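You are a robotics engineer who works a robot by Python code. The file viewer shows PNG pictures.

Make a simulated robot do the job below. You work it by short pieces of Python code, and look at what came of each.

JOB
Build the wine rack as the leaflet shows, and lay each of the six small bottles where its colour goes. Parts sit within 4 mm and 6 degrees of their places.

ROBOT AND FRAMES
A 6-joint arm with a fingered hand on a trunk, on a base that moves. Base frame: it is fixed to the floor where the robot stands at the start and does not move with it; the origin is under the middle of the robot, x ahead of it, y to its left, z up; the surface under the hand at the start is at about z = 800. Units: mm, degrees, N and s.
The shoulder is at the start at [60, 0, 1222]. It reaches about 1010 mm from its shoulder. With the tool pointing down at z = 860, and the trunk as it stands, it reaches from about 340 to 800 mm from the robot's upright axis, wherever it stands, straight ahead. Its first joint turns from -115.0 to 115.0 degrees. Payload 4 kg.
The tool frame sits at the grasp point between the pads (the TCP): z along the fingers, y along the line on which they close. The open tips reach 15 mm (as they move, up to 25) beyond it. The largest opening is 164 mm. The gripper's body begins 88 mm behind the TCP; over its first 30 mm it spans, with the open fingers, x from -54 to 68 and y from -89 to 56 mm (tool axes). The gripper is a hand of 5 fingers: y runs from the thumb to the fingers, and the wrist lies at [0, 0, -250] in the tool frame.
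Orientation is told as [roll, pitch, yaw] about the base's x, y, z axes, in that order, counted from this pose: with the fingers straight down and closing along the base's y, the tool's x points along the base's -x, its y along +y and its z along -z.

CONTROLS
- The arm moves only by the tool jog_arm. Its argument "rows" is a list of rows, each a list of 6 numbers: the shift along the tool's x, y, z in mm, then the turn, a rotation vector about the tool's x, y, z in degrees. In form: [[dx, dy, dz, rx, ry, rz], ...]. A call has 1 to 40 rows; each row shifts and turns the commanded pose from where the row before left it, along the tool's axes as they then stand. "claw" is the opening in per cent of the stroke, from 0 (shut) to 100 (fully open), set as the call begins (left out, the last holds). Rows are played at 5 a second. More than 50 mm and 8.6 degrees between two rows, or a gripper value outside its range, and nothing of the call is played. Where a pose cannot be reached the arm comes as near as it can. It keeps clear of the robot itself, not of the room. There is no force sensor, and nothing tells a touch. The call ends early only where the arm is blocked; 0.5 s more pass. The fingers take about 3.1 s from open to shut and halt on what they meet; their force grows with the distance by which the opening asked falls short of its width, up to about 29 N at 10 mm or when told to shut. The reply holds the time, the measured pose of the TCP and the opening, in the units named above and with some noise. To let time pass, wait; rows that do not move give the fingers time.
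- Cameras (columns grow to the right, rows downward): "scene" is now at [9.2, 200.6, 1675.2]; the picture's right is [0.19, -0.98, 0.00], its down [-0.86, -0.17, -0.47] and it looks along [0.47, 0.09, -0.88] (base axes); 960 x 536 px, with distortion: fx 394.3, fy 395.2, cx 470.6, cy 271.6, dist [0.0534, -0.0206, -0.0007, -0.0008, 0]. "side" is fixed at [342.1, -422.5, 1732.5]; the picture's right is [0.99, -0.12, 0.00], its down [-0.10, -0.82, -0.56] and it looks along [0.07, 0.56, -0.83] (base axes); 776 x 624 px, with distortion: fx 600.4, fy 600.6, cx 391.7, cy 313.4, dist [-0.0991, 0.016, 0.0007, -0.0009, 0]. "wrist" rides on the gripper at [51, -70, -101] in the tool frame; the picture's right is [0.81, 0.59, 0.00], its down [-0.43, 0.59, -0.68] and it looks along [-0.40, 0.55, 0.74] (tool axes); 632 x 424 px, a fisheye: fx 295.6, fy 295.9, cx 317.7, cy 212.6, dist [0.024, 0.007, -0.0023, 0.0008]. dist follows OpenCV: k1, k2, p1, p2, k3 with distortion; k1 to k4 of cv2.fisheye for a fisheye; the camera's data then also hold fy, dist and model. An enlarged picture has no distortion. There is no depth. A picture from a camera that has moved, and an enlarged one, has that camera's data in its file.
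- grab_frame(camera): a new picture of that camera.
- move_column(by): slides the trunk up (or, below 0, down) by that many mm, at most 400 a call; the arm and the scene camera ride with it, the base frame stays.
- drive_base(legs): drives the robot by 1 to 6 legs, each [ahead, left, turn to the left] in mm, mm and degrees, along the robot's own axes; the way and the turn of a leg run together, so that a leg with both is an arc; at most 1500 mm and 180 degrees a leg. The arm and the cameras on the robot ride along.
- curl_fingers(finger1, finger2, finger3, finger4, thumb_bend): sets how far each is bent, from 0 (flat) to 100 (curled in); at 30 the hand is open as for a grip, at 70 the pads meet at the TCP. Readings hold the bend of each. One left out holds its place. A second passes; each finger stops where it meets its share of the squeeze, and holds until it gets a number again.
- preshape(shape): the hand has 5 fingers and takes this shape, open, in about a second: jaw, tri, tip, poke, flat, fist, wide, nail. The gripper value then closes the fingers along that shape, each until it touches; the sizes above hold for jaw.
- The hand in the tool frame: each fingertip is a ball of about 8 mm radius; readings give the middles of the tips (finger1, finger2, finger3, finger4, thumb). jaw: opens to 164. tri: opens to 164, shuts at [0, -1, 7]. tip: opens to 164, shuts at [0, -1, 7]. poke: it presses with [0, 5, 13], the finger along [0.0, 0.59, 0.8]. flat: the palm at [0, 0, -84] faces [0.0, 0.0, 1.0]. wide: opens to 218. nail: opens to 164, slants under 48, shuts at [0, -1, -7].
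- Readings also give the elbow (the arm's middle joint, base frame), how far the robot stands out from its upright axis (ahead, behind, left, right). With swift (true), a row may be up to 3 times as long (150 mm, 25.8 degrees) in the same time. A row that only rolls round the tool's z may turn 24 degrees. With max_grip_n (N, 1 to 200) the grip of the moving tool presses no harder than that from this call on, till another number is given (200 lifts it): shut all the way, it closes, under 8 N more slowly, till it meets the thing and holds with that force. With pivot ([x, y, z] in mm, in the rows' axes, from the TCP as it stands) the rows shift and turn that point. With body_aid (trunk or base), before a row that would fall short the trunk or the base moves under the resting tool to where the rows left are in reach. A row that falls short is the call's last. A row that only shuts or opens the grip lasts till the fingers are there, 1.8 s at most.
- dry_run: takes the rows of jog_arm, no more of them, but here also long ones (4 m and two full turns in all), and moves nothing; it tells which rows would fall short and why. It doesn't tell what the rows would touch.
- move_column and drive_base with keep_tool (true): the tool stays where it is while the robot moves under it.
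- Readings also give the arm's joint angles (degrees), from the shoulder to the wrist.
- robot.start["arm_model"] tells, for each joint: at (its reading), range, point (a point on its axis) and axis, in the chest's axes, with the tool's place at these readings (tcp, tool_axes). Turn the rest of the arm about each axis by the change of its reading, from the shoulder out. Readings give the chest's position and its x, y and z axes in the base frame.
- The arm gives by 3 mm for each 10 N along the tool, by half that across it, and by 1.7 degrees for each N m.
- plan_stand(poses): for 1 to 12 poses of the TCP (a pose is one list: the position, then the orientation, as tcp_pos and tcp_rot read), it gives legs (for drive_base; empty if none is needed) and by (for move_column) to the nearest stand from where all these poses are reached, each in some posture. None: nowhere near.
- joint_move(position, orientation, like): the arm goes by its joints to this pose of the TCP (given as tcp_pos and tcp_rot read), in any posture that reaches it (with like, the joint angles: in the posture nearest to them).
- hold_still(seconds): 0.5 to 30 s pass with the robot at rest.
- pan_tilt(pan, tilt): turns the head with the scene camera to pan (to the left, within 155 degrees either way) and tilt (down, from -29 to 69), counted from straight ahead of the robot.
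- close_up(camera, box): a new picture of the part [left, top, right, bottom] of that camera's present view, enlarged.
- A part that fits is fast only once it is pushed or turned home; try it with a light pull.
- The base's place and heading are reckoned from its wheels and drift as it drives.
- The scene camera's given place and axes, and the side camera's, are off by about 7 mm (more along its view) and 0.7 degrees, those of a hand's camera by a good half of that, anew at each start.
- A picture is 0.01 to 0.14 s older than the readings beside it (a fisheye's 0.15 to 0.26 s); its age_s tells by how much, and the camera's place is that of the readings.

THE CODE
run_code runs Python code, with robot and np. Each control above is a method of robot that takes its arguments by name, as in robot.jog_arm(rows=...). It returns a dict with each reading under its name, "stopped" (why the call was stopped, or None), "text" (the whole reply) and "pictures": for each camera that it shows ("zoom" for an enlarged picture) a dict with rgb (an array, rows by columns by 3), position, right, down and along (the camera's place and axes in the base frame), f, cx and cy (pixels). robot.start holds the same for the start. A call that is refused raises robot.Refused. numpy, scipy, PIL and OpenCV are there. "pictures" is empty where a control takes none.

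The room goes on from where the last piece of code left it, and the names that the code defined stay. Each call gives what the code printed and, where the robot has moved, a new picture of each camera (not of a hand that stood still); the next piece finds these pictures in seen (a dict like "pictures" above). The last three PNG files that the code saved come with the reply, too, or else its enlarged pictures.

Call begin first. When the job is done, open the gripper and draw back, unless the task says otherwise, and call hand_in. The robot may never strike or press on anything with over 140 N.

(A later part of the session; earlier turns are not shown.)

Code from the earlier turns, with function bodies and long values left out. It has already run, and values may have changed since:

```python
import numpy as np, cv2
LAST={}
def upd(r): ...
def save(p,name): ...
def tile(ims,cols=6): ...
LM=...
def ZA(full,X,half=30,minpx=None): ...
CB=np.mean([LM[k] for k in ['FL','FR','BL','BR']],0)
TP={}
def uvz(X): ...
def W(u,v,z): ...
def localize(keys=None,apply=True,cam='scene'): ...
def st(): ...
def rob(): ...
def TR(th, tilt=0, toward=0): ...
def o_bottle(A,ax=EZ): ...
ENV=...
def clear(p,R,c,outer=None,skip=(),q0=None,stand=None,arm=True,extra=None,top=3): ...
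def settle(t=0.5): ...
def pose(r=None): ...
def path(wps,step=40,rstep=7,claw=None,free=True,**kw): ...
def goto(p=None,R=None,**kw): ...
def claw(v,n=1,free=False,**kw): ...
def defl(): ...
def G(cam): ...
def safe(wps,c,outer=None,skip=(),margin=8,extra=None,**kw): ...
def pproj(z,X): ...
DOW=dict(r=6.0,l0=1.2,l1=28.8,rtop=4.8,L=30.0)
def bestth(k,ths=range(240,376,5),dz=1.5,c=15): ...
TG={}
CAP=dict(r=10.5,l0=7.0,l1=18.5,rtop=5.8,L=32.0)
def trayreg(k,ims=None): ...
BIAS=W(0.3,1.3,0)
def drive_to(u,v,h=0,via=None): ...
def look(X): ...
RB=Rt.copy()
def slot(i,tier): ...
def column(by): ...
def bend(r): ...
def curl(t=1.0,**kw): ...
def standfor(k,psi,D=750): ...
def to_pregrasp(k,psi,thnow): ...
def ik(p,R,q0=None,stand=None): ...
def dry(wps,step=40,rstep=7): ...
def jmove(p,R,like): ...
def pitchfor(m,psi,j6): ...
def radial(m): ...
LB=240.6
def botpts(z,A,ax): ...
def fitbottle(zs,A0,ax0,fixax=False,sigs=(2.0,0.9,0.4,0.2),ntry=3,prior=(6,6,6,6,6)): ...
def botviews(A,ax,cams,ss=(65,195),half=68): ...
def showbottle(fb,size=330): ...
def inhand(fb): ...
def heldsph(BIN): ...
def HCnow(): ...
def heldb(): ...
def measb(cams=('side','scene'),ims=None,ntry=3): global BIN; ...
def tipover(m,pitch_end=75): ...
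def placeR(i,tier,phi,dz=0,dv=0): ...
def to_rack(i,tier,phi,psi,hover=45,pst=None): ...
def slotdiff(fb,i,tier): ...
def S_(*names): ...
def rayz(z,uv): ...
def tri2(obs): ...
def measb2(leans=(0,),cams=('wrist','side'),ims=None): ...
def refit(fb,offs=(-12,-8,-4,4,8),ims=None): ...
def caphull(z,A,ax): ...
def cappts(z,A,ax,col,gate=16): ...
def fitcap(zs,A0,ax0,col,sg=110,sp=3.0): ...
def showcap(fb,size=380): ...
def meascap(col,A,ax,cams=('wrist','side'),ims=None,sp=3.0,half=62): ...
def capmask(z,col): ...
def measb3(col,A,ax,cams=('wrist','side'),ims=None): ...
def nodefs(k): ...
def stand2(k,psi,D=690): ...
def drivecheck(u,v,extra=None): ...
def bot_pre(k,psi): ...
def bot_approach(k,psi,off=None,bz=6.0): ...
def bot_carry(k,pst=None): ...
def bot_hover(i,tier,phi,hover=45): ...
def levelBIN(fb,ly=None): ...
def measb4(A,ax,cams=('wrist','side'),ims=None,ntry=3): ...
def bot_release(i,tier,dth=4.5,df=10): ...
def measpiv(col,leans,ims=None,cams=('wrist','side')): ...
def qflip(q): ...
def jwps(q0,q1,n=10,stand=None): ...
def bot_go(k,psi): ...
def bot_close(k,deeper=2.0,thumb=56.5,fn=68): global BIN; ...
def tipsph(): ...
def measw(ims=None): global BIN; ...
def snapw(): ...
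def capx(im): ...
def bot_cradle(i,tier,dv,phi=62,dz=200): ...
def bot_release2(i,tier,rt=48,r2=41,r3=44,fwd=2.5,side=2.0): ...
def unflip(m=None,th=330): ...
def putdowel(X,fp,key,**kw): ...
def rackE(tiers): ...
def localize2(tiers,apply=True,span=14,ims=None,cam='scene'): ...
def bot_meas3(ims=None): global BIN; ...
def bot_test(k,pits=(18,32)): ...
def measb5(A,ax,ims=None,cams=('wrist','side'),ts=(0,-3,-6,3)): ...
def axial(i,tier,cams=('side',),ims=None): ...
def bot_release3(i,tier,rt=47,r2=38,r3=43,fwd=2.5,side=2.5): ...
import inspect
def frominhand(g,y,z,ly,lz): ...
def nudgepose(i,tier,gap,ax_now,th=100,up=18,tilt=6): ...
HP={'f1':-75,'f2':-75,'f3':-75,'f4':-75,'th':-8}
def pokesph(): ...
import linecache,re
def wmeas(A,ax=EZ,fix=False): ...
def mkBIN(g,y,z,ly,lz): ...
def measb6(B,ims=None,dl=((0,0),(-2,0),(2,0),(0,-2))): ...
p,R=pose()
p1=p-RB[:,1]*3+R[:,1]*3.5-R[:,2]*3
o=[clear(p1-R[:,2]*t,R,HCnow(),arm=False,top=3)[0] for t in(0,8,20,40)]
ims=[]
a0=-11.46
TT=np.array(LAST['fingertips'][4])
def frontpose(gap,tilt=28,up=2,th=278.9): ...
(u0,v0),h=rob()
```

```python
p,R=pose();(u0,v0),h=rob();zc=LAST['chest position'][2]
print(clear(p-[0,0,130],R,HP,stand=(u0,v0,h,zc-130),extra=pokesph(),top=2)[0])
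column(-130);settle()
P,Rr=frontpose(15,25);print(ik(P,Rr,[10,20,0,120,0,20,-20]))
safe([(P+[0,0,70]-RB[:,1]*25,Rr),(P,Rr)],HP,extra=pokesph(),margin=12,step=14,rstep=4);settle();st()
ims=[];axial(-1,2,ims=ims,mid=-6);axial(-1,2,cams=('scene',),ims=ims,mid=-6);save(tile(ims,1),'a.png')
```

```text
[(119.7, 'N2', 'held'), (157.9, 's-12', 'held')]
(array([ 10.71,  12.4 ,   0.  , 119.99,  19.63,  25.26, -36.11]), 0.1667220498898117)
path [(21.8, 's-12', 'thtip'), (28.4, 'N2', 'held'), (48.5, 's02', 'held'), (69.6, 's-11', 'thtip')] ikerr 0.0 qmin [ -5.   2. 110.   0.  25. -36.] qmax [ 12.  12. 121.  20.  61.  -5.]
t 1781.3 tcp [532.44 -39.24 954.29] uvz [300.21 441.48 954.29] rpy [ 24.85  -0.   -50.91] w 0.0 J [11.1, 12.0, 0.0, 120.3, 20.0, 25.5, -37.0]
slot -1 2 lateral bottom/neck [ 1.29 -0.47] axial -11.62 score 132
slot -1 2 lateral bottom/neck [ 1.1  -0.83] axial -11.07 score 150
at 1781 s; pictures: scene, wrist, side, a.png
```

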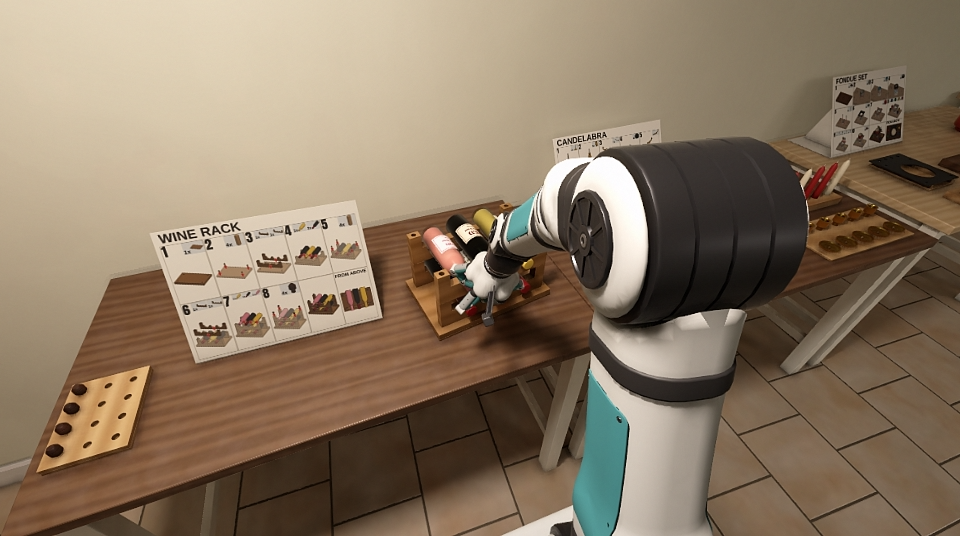

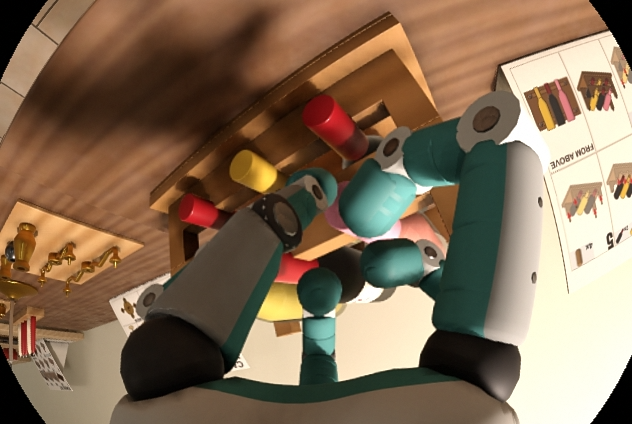

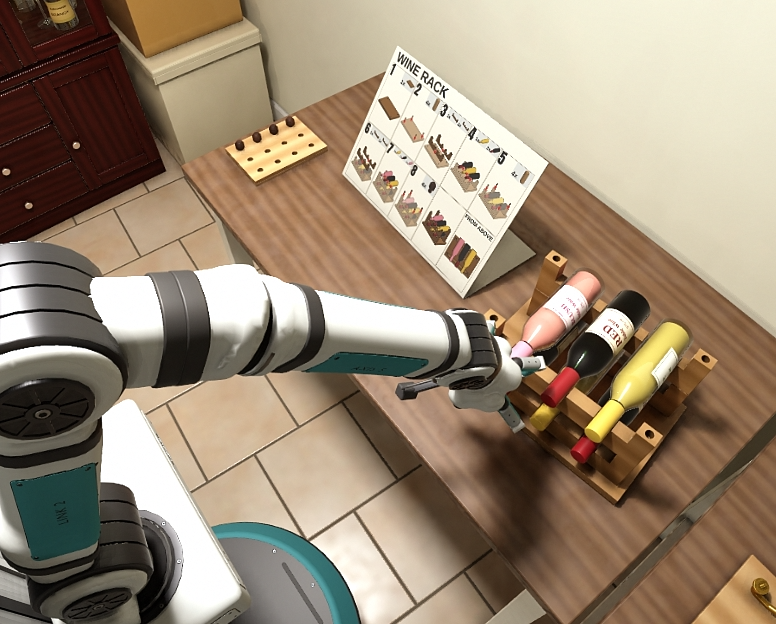

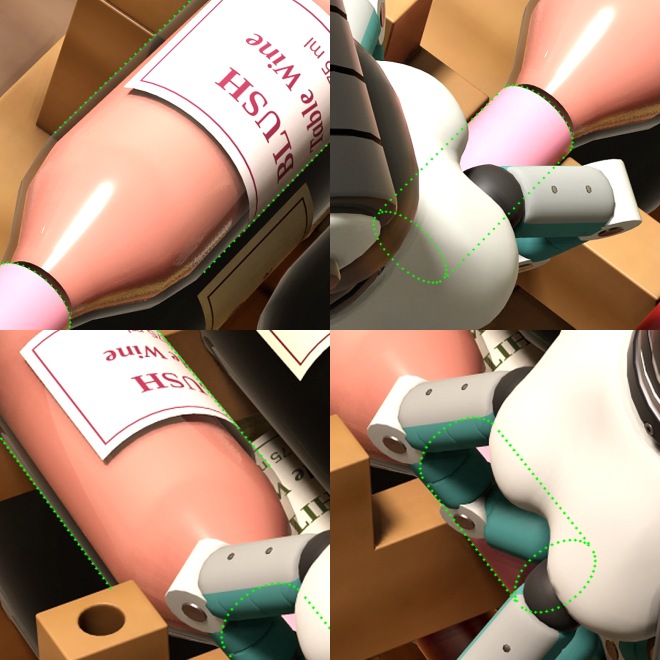

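```python
A,ax=slot(-1,2);XL=A+ax*92+[0,0,28]
def labelimg():
    z=ZA(G('side'),XL,50);g=cv2.cvtColor(z['rgb'],cv2.COLOR_RGB2GRAY).astype(np.float32);g=np.log(g+20);return z,g-cv2.GaussianBlur(g,(0,0),8)
z0,g0=labelimg();c=pproj(z0,np.array([XL,XL+RB[:,1]]));dpx=c[1]-c[0];c0=c[0].astype(int);print(c0,dpx)
tm=g0[c0[1]-80:c0[1]+80,c0[0]-80:c0[0]+80]
def labelshift():
    z,g=labelimg();r=cv2.matchTemplate(g,tm,cv2.TM_CCOEFF_NORMED);_,mx,_,loc=cv2.minMaxLoc(r);d=np.array(loc)+80-c0
    return a0+d@dpx/(dpx@dpx),np.cross(dpx,d)/(dpx@dpx),mx
print(labelshift())
for gap in(6,2,0,-2,-4,-6,-8,-10):
    path([frontpose(gap,25)],step=2,free=False);settle();a,lat,mx=labelshift();print(gap,defl(),LAST['fingertips'][4],round(a,2),round(float(lat),2),round(mx,2))
    if a>-4 or np.linalg.norm(defl())>4: break
save(z0['rgb'],'a.png')
```

```text
[385 314] [ 3.63 -3.7 ]
(np.float64(-11.46), np.float64(0.0), 0.9996834397315979)
6 [-0.22  0.32  0.22] [-0.3, -0.1, 6.9] -11.46 0.0 1.0
2 [-0.38 -1.13  0.42] [-0.3, -0.1, 6.9] -11.46 0.0 1.0
0 [ 0.54 -1.63  0.32] [-0.3, -0.1, 6.9] -11.46 0.0 0.99
-2 [-0.21 -0.08  0.82] [0.3, -1.4, 7.0] -11.46 0.0 0.96
-4 [-0.13 -1.16  0.12] [-0.1, 0.7, 6.8] -10.09 -0.26 0.98
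-6 [ 0.37 -0.46  0.02] [0.3, 1.1, 6.3] -7.5 -0.37 0.96
-8 [ 0.98 -0.46  1.12] [-0.1, -0.9, 7.5] -7.5 -0.37 0.94
-10 [ 0.08 -2.4   0.22] [0.2, 0.6, 7.8] -4.78 -0.35 0.95
at 1792 s; pictures: scene, wrist, side, a.png
```

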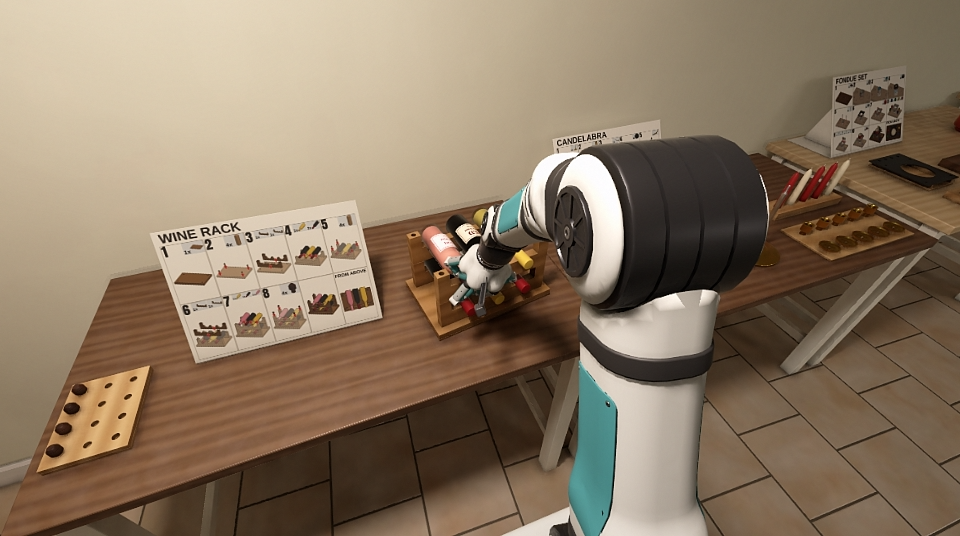

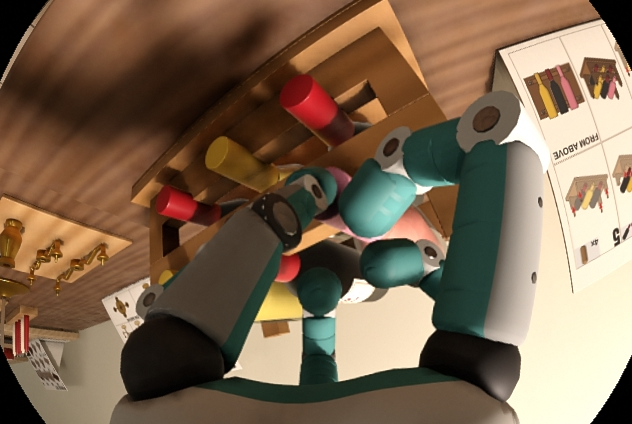

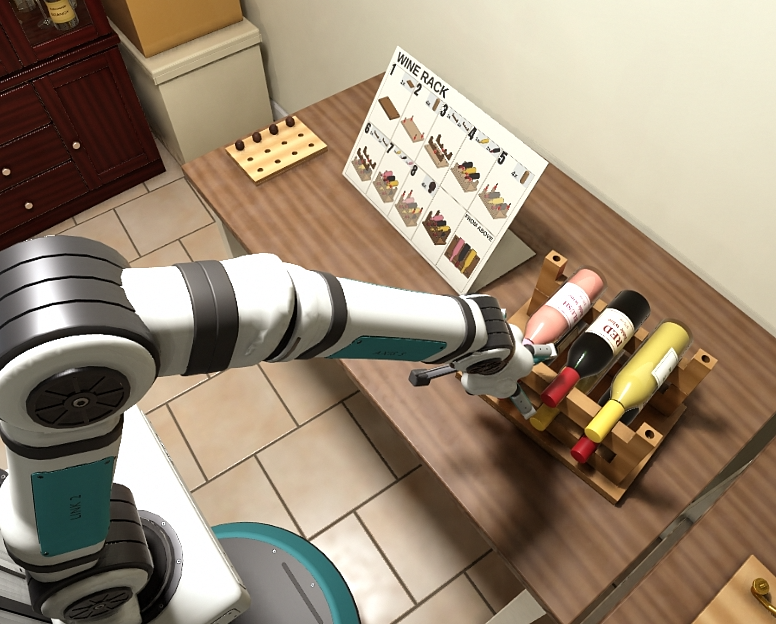

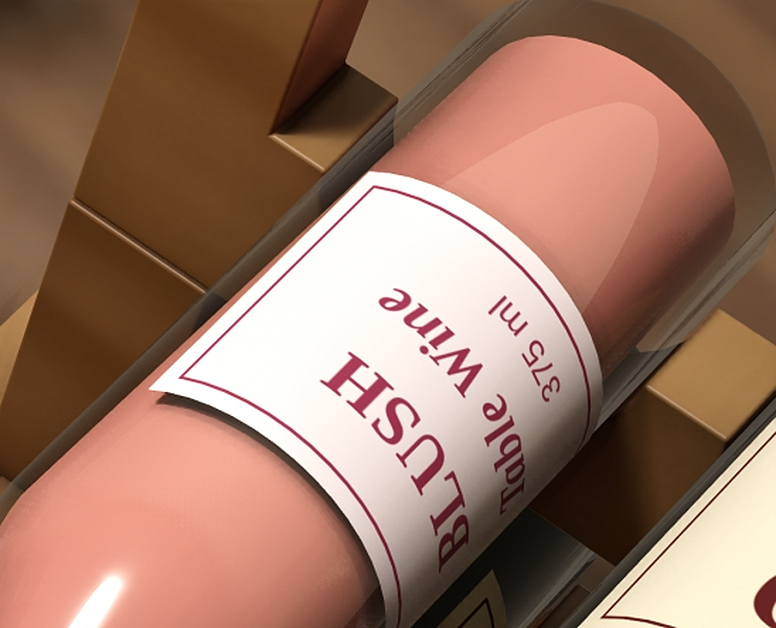

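```python
for gap in np.arange(-11,-18,-1.0):
    path([frontpose(gap,25)],step=2,free=False);settle();a,lat,mx=labelshift();print(gap,defl(),LAST['fingertips'][4],round(a,2),round(float(lat),2),round(mx,2))
    if a>-1.1 or np.linalg.norm(defl())>4: break
path([frontpose(10,25)],step=5,free=False);P,Rr=frontpose(15,25)
path([(P+[0,0,70]-RB[:,1]*25,Rr)],step=15);(u0,v0),h=rob()
safe([(W(u0-100,v0+520,1080),TR(280))],HP,extra=pokesph(),margin=15);settle()
ims=[]
for i in(-1,0,1): axial(i,2,ims=ims)
save(tile(ims,1),'a.png')
```

```text
-11.0 [ 0.75 -1.19  1.42] [0.3, -0.2, 5.8] -3.69 -0.34 0.93
-12.0 [ 0.75 -0.22  0.92] [-0.3, -0.1, 7.4] -1.91 -0.46 0.91
-13.0 [ 0.85  0.05 -0.18] [0.1, 1.1, 6.5] -0.41 -0.31 0.92
path [(79.0, 's-12', 'thtip'), (94.7, 'N2', 'thtip'), (123.4, 's02', 'thtip'), (144.5, 'N1', 'thtip')] ikerr 0.0 qmin [-13.   2. 104.  -0.  38. -25.] qmax [  9.   7. 119.  11.  70.   2.]
slot -1 2 lateral bottom/neck [ 1.32 -0.32] axial -0.48 score 221
slot 0 2 lateral bottom/neck [ 1.39 -0.2 ] axial 1.08 score 215
slot 1 2 lateral bottom/neck [1.53 0.09] axial 0.91 score 228
at 1800 s; pictures: scene, wrist, side, a.png
```

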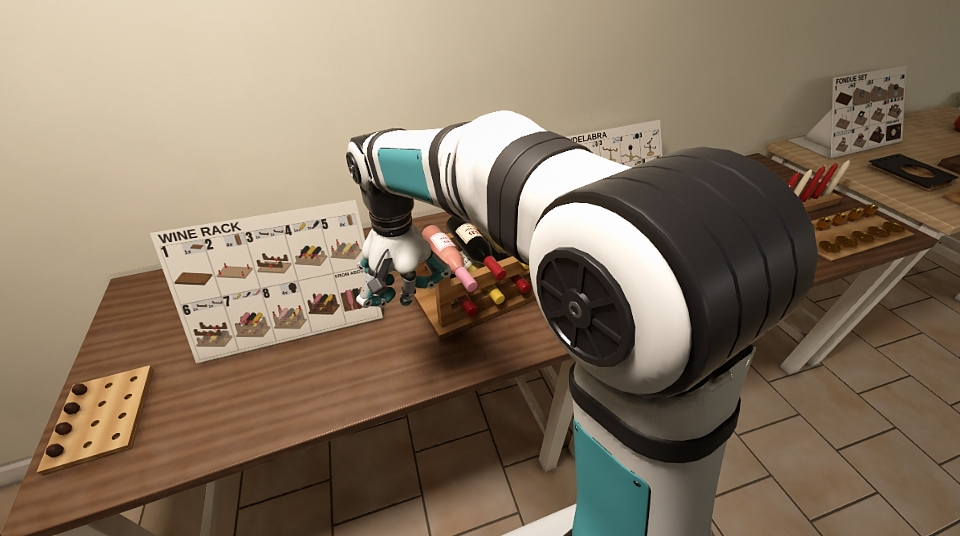

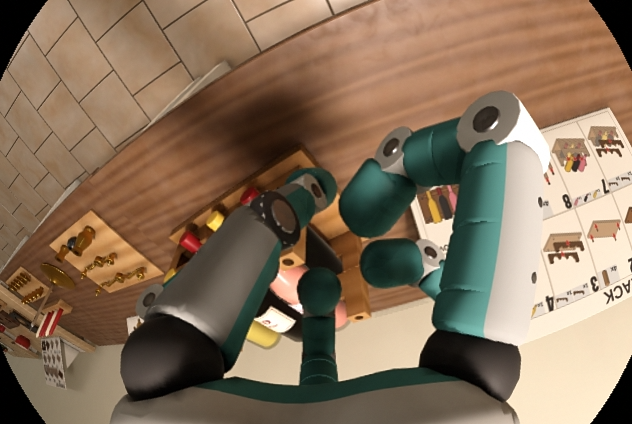

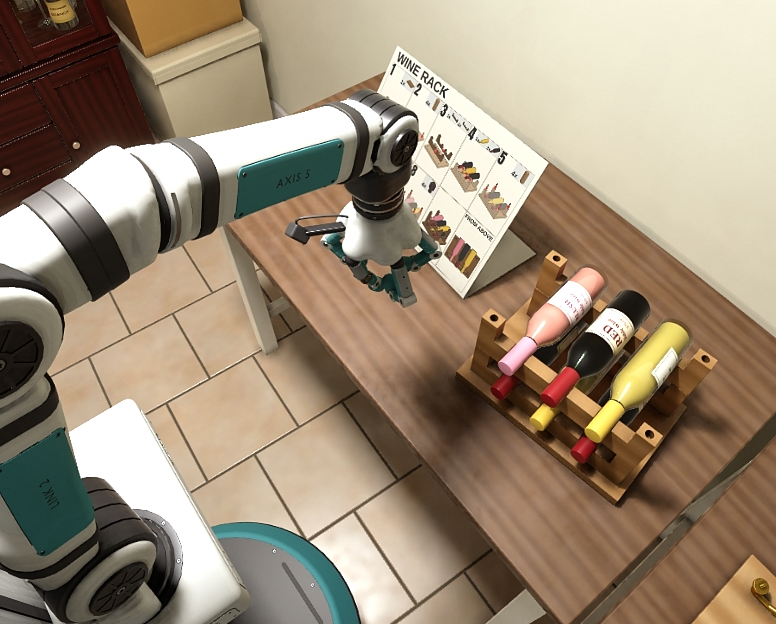

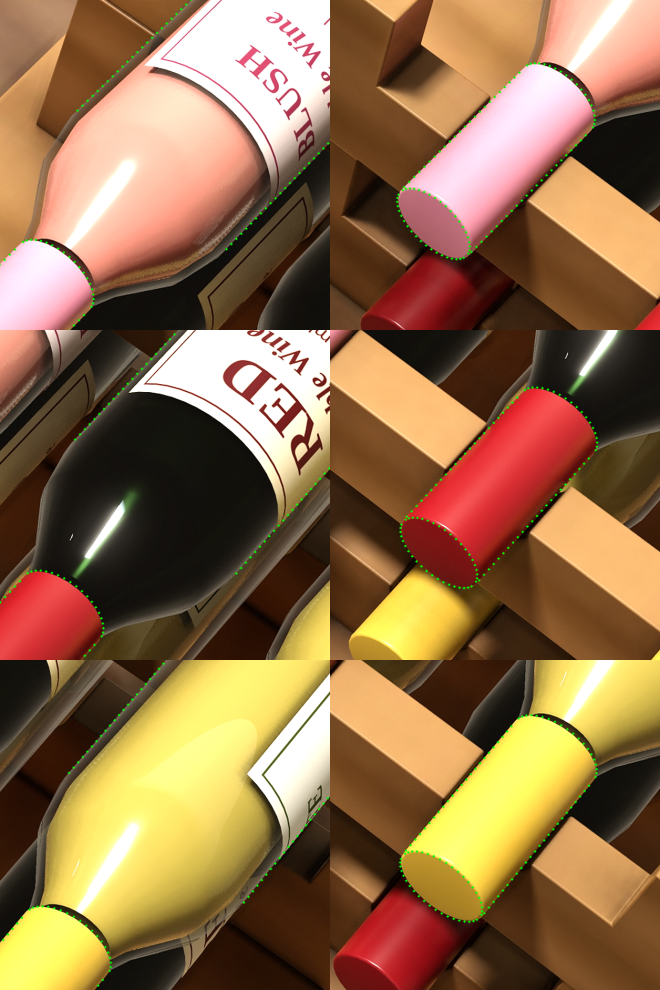

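```python
ENV['s-12']=o_bottle(*slot(-1,2))
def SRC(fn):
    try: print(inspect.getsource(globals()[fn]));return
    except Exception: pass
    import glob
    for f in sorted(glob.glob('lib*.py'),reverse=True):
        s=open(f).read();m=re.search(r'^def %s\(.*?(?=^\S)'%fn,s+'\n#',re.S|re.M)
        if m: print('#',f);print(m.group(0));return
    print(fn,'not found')
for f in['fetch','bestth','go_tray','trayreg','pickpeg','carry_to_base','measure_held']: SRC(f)
print(CAP,DOW if 'DOW' in globals() else None)
```

```text
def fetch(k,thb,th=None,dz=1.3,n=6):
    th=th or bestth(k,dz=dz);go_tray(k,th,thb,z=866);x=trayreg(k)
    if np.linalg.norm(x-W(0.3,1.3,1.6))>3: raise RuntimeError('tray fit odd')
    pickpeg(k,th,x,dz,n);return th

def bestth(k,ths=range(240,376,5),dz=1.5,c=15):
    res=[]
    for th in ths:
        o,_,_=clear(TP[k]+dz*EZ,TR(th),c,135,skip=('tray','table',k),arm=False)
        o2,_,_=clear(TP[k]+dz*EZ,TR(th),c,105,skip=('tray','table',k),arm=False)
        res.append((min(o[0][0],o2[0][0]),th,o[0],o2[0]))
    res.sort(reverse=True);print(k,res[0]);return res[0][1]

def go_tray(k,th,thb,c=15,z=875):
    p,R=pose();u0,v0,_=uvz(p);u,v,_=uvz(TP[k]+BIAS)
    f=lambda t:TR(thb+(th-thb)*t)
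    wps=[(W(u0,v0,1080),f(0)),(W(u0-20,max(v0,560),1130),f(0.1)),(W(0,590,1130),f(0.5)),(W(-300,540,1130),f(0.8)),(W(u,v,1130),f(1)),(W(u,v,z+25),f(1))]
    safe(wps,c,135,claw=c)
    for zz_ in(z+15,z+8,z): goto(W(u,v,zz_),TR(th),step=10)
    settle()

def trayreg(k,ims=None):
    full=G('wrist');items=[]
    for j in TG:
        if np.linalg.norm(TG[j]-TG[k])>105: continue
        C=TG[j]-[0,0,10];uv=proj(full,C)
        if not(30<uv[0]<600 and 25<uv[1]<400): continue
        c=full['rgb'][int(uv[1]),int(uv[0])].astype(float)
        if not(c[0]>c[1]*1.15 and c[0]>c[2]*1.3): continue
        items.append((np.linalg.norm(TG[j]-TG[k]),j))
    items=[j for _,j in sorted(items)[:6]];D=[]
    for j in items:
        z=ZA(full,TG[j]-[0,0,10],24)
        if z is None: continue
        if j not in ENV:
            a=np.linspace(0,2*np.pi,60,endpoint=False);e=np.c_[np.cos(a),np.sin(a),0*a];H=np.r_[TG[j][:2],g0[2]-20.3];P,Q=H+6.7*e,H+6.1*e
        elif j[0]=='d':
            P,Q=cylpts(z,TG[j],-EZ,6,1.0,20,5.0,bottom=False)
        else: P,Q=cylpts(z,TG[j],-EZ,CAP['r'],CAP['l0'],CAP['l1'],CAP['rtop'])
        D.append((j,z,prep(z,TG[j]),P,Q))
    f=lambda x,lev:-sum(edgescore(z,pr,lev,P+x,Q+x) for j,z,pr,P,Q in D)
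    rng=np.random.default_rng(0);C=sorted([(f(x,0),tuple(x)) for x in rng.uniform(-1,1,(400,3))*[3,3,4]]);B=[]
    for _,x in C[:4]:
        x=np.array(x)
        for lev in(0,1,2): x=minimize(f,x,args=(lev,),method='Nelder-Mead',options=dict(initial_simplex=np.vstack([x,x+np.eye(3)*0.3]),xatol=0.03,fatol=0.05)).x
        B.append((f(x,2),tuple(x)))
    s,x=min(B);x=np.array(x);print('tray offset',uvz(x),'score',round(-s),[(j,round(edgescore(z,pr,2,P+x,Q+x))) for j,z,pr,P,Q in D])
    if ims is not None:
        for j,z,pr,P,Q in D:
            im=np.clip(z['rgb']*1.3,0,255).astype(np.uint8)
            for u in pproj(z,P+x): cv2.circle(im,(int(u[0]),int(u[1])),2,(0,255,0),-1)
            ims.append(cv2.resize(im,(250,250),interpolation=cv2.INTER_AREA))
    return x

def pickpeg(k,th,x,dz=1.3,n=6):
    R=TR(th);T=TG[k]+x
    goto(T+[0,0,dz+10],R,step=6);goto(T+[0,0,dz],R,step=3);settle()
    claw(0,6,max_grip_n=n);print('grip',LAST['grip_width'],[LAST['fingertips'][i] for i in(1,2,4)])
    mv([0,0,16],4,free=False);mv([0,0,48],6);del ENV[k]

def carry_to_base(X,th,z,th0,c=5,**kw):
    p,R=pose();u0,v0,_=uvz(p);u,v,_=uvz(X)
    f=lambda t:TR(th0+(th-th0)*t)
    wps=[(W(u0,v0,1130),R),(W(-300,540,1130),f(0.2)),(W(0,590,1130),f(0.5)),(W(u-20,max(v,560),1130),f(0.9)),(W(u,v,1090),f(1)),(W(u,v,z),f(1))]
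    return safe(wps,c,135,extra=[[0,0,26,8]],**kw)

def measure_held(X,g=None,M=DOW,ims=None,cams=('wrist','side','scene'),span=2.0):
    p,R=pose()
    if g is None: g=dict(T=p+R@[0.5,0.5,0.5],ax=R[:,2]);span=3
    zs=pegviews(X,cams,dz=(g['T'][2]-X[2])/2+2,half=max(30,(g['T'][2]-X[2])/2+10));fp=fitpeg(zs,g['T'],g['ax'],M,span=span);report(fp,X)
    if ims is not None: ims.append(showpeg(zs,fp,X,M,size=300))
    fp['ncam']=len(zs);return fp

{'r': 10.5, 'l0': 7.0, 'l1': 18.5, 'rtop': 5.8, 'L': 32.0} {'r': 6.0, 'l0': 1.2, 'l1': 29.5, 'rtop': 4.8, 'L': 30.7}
at 1800 s; pictures: none, as the robot has not moved
```

```python
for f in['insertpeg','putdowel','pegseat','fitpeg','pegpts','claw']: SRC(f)
print({k:uvz(v) for k,v in LM.items()});print({k:uvz(np.r_[v,0][:3]) for k,v in TG.items()} if isinstance(TG,dict) else TG)
```

```text
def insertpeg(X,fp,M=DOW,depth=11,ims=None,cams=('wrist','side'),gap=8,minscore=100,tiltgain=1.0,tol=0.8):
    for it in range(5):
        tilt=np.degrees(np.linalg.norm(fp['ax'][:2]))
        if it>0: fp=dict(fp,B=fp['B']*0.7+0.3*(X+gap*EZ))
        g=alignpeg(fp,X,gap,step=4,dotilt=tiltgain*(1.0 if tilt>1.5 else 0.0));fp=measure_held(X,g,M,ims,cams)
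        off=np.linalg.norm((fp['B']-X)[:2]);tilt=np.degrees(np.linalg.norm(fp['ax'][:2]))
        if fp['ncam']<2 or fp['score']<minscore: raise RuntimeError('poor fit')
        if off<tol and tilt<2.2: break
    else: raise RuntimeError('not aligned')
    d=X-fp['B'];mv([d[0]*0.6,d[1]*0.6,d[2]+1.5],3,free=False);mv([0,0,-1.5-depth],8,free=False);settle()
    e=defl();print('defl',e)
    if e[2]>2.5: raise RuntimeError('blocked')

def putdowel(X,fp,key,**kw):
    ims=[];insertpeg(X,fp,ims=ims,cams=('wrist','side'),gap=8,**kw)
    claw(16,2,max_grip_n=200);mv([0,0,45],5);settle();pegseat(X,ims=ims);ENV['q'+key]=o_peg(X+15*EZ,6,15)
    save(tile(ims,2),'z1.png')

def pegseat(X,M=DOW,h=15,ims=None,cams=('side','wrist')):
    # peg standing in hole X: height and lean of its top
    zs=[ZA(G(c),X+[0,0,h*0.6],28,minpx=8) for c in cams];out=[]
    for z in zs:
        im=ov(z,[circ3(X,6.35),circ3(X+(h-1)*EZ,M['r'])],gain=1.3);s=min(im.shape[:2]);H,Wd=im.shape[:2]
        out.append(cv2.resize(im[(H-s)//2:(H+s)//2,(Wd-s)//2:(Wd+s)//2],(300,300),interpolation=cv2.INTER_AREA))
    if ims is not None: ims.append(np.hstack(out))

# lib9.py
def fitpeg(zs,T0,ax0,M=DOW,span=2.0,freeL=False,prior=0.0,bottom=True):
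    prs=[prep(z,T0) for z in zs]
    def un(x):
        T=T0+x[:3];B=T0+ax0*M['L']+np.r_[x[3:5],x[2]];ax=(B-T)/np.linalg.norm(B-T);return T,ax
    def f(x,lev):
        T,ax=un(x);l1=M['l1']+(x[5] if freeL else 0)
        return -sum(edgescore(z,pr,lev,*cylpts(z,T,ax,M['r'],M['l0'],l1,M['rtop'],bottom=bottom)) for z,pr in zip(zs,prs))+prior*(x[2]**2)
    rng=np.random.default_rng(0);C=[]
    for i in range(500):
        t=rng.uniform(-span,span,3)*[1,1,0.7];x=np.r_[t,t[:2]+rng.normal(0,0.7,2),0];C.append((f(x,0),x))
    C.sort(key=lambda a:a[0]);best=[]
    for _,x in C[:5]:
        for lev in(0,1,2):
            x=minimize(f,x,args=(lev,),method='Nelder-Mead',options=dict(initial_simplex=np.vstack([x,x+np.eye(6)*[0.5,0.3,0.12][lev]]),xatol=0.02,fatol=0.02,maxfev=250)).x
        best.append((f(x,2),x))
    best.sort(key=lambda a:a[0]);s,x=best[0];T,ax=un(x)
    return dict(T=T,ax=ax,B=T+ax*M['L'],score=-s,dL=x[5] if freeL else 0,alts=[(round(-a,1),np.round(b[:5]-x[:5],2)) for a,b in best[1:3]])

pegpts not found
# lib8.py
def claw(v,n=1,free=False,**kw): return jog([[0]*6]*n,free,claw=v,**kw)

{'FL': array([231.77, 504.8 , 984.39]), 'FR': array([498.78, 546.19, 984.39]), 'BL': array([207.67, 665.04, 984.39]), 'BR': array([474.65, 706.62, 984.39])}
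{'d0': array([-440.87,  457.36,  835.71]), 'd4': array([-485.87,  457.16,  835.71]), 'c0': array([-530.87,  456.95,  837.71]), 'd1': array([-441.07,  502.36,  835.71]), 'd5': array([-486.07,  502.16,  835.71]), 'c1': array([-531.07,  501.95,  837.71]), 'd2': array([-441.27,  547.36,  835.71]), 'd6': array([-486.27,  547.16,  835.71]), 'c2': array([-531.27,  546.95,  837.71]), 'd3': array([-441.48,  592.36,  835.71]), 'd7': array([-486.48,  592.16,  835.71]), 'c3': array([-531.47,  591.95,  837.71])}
at 1800 s; pictures: none, as the robot has not moved
```

```python
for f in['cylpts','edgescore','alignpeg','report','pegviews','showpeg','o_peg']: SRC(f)
print(g0,{k:uvz(v) for k,v in TP.items() if k[0]=='c'},uvz(BIAS))
column(1222-LAST['chest position'][2]);upd(robot.preshape(shape='tri'));claw(22,2,max_grip_n=200);settle(2);print(LAST['fingertips'],LAST['grip_width'])
(u0,v0),h=rob();goto(W(u0,v0+400,1160),TR(300));settle()
drivecheck(0,200);drive_to(0,200);look(CB+[0,0,60]);goto(W(0,600,1160),TR(300));settle();localize();st()
```

```text
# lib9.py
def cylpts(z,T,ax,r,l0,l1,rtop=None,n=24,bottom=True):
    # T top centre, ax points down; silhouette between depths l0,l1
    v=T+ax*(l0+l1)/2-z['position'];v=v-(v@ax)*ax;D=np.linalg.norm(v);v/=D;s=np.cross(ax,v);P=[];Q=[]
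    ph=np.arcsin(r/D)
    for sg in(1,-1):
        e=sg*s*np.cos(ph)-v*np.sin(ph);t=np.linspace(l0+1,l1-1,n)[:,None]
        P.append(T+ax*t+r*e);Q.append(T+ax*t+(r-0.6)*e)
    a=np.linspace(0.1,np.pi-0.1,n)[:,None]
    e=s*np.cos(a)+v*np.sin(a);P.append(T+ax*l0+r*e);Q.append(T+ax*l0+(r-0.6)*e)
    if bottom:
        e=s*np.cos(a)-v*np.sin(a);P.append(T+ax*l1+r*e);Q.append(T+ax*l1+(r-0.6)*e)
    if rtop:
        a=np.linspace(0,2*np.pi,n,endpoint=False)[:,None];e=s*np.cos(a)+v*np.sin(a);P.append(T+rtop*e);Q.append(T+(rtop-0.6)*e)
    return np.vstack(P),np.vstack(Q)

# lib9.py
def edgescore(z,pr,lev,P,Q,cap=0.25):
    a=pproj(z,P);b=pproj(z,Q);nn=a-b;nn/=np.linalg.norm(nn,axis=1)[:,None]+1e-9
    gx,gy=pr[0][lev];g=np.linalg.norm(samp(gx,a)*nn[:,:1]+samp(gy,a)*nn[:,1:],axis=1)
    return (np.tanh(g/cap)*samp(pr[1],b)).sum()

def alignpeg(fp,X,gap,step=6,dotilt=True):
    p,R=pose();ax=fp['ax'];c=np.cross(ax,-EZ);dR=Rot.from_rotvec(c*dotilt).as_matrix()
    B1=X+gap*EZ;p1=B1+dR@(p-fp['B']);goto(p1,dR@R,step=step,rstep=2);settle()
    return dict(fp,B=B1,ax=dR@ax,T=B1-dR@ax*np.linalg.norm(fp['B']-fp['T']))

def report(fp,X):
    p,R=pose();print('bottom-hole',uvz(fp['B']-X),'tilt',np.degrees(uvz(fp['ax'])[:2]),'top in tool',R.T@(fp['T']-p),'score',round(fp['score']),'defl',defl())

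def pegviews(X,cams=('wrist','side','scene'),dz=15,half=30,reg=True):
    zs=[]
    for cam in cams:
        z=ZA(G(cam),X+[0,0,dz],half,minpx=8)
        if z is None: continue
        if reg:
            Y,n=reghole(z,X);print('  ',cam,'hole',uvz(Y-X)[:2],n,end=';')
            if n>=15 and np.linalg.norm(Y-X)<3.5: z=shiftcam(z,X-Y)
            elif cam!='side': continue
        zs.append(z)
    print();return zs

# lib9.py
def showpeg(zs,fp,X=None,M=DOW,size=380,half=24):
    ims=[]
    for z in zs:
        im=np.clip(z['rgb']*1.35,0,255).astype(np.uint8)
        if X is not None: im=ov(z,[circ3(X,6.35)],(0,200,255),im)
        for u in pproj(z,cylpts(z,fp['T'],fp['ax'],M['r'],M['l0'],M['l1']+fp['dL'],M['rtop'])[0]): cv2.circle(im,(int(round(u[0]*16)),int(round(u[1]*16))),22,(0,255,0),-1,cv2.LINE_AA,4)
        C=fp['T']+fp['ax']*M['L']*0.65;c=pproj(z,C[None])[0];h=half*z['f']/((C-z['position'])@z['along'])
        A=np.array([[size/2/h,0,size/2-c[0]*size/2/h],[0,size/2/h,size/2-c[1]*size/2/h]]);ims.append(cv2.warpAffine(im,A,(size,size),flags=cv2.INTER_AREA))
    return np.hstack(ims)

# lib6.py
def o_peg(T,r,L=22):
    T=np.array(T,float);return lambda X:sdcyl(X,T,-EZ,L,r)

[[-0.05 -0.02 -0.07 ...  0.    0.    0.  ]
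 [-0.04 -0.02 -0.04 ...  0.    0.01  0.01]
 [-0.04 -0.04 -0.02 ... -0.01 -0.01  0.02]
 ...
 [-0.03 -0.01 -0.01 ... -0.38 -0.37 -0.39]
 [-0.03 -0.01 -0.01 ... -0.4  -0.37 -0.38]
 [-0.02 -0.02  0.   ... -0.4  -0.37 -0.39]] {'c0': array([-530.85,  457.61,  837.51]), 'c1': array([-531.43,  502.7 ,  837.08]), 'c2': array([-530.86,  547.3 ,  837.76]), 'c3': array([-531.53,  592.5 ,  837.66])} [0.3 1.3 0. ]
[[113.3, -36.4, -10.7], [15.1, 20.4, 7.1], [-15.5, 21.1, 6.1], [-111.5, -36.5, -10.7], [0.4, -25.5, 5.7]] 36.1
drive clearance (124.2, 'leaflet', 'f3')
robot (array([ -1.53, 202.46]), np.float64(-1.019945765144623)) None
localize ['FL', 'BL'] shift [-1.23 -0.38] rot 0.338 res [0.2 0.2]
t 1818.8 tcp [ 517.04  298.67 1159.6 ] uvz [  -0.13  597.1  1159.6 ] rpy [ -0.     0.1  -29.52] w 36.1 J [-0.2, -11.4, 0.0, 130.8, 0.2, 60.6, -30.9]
at 1819 s; pictures: scene, wrist, side, 3666_zoom.png, 3667_zoom.png, 3668_zoom.png
```

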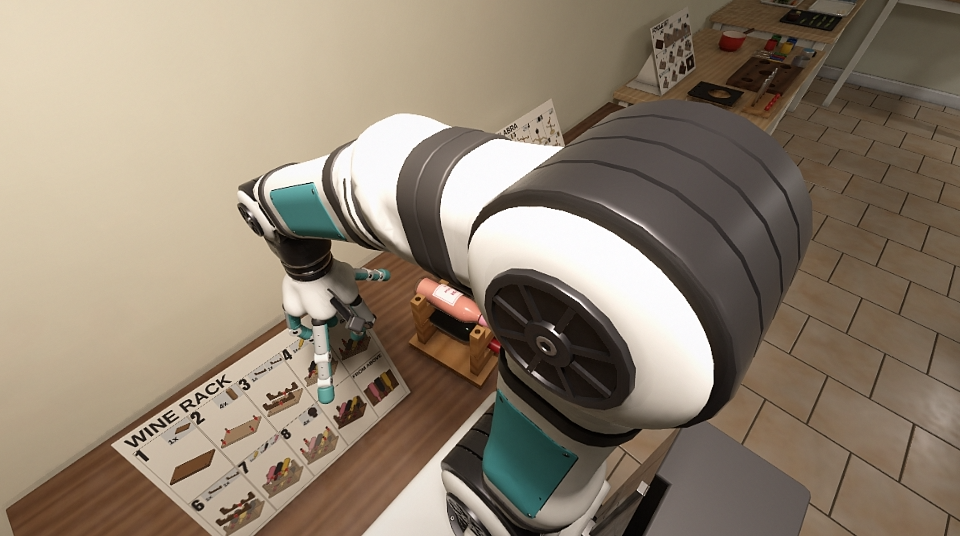

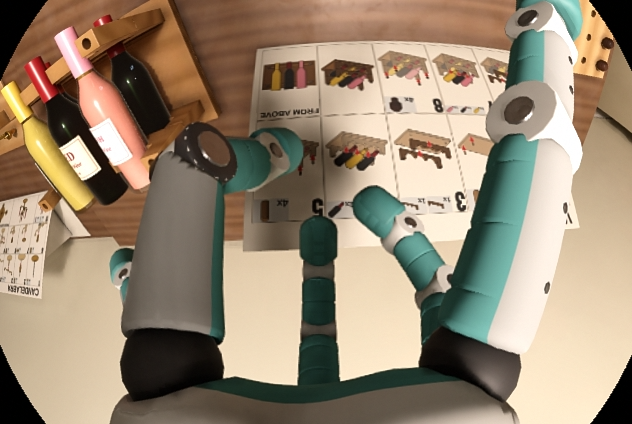

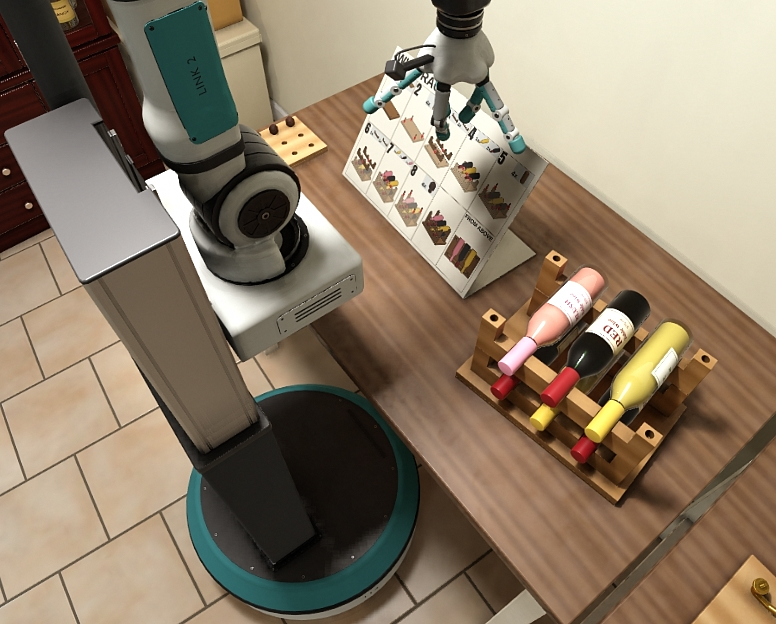

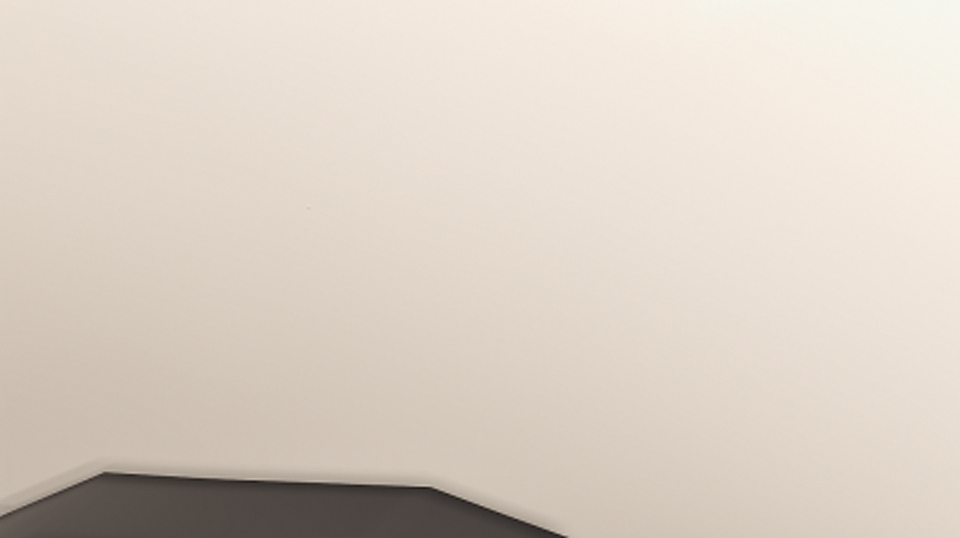

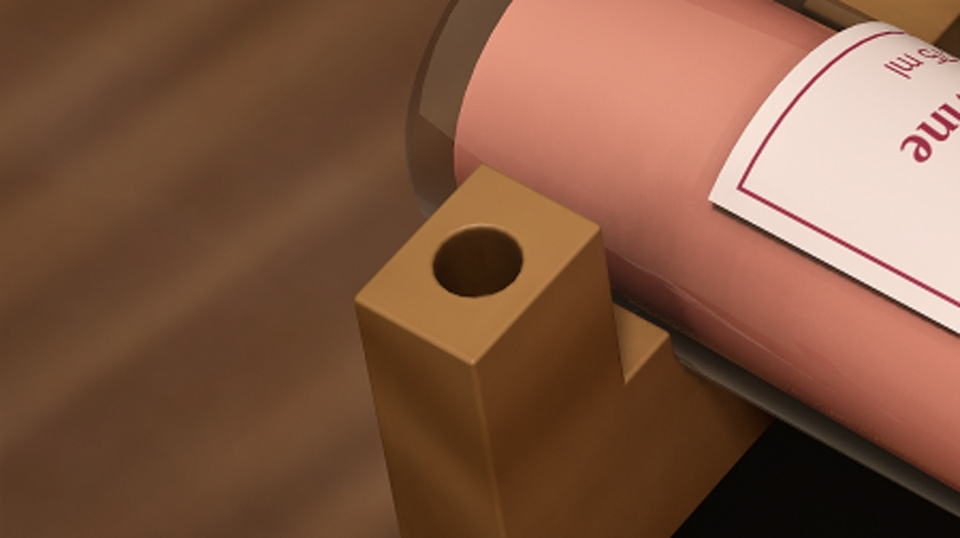

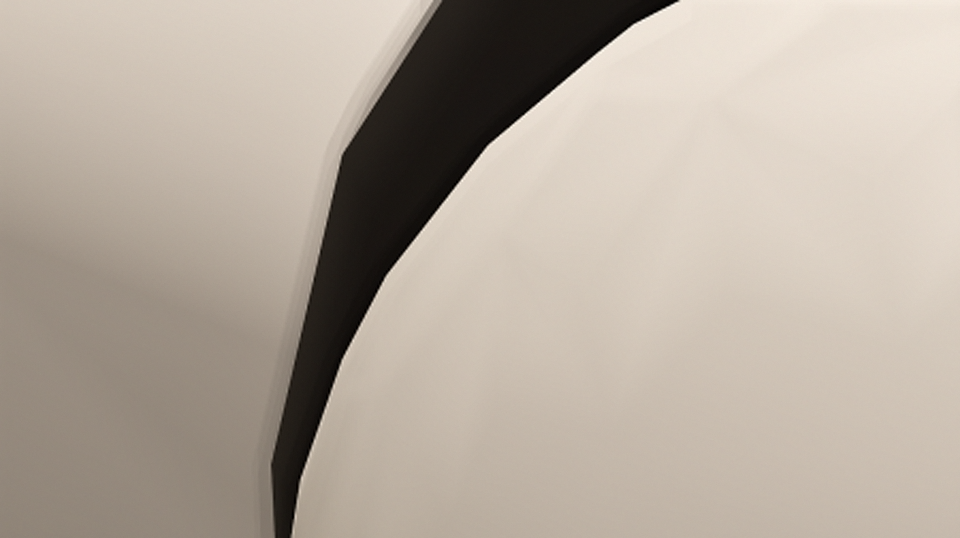

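```python
g0=TG['d0'].copy()
import types,dis
mine={'a0','c0','tm','z0','A','ax','k','names','src','TT','HP','off','wp','m','P','f0','f1','f2','c','t','res','b','z','im','a','o','gap','lat','mx','XL','dpx','B0','B_','HG_','HR_','hs','pp','Rp','q1','e','wps','n','l','g0','pn','Rn','df','d','kk','x','fs','f','g','t0','r','zs','q','w_'}
def gl(co):
    s={i.argval for i in dis.get_instructions(co) if i.opname=='LOAD_GLOBAL'}
    for c_ in co.co_consts:
        if isinstance(c_,types.CodeType): s|=gl(c_)
    return s
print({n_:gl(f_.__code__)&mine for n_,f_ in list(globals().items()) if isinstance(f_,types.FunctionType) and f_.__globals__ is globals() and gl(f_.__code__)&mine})
for kc in('c0','c1','c2','c3'): bestth(kc,dz=-2.5,c=20)
kc='c0';thc=bestth(kc,dz=-2.5,c=20)
u,v,_=uvz(TP[kc]+BIAS)
safe([(W(-300,540,1130),TR((300+thc)/2)),(W(u,v,1130),TR(thc)),(W(u,v,905),TR(thc))],20,135,claw=20);settle();localize()
goto(W(u,v,868),TR(thc),step=10);settle()
ims=[];x=trayreg(kc,ims);z=ZA(G('wrist'),TG[kc]-[0,0,10],20);save(np.vstack([tile(ims,6),np.pad(z['rgb'],((0,0),(0,tile(ims,6).shape[1]-z['rgb'].shape[1]),(0,0)))]),'a.png')
```

```text
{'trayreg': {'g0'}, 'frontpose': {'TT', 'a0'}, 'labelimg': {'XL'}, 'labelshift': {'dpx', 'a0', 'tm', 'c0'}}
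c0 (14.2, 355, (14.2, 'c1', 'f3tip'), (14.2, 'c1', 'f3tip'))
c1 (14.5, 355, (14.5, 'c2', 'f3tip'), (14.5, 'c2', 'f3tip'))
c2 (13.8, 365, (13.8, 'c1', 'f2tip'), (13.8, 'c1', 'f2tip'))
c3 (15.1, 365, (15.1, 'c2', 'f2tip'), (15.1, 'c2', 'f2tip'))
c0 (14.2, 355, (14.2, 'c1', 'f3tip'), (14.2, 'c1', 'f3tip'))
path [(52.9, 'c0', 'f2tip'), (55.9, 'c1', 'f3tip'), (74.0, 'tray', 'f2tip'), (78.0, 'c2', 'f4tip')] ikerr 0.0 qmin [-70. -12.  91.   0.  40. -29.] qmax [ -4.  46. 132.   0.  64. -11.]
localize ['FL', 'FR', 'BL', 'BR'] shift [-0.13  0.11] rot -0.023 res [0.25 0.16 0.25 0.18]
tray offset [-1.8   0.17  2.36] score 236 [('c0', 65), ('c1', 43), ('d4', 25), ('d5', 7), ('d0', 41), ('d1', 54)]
at 1826 s; pictures: scene, wrist, side, a.png
```

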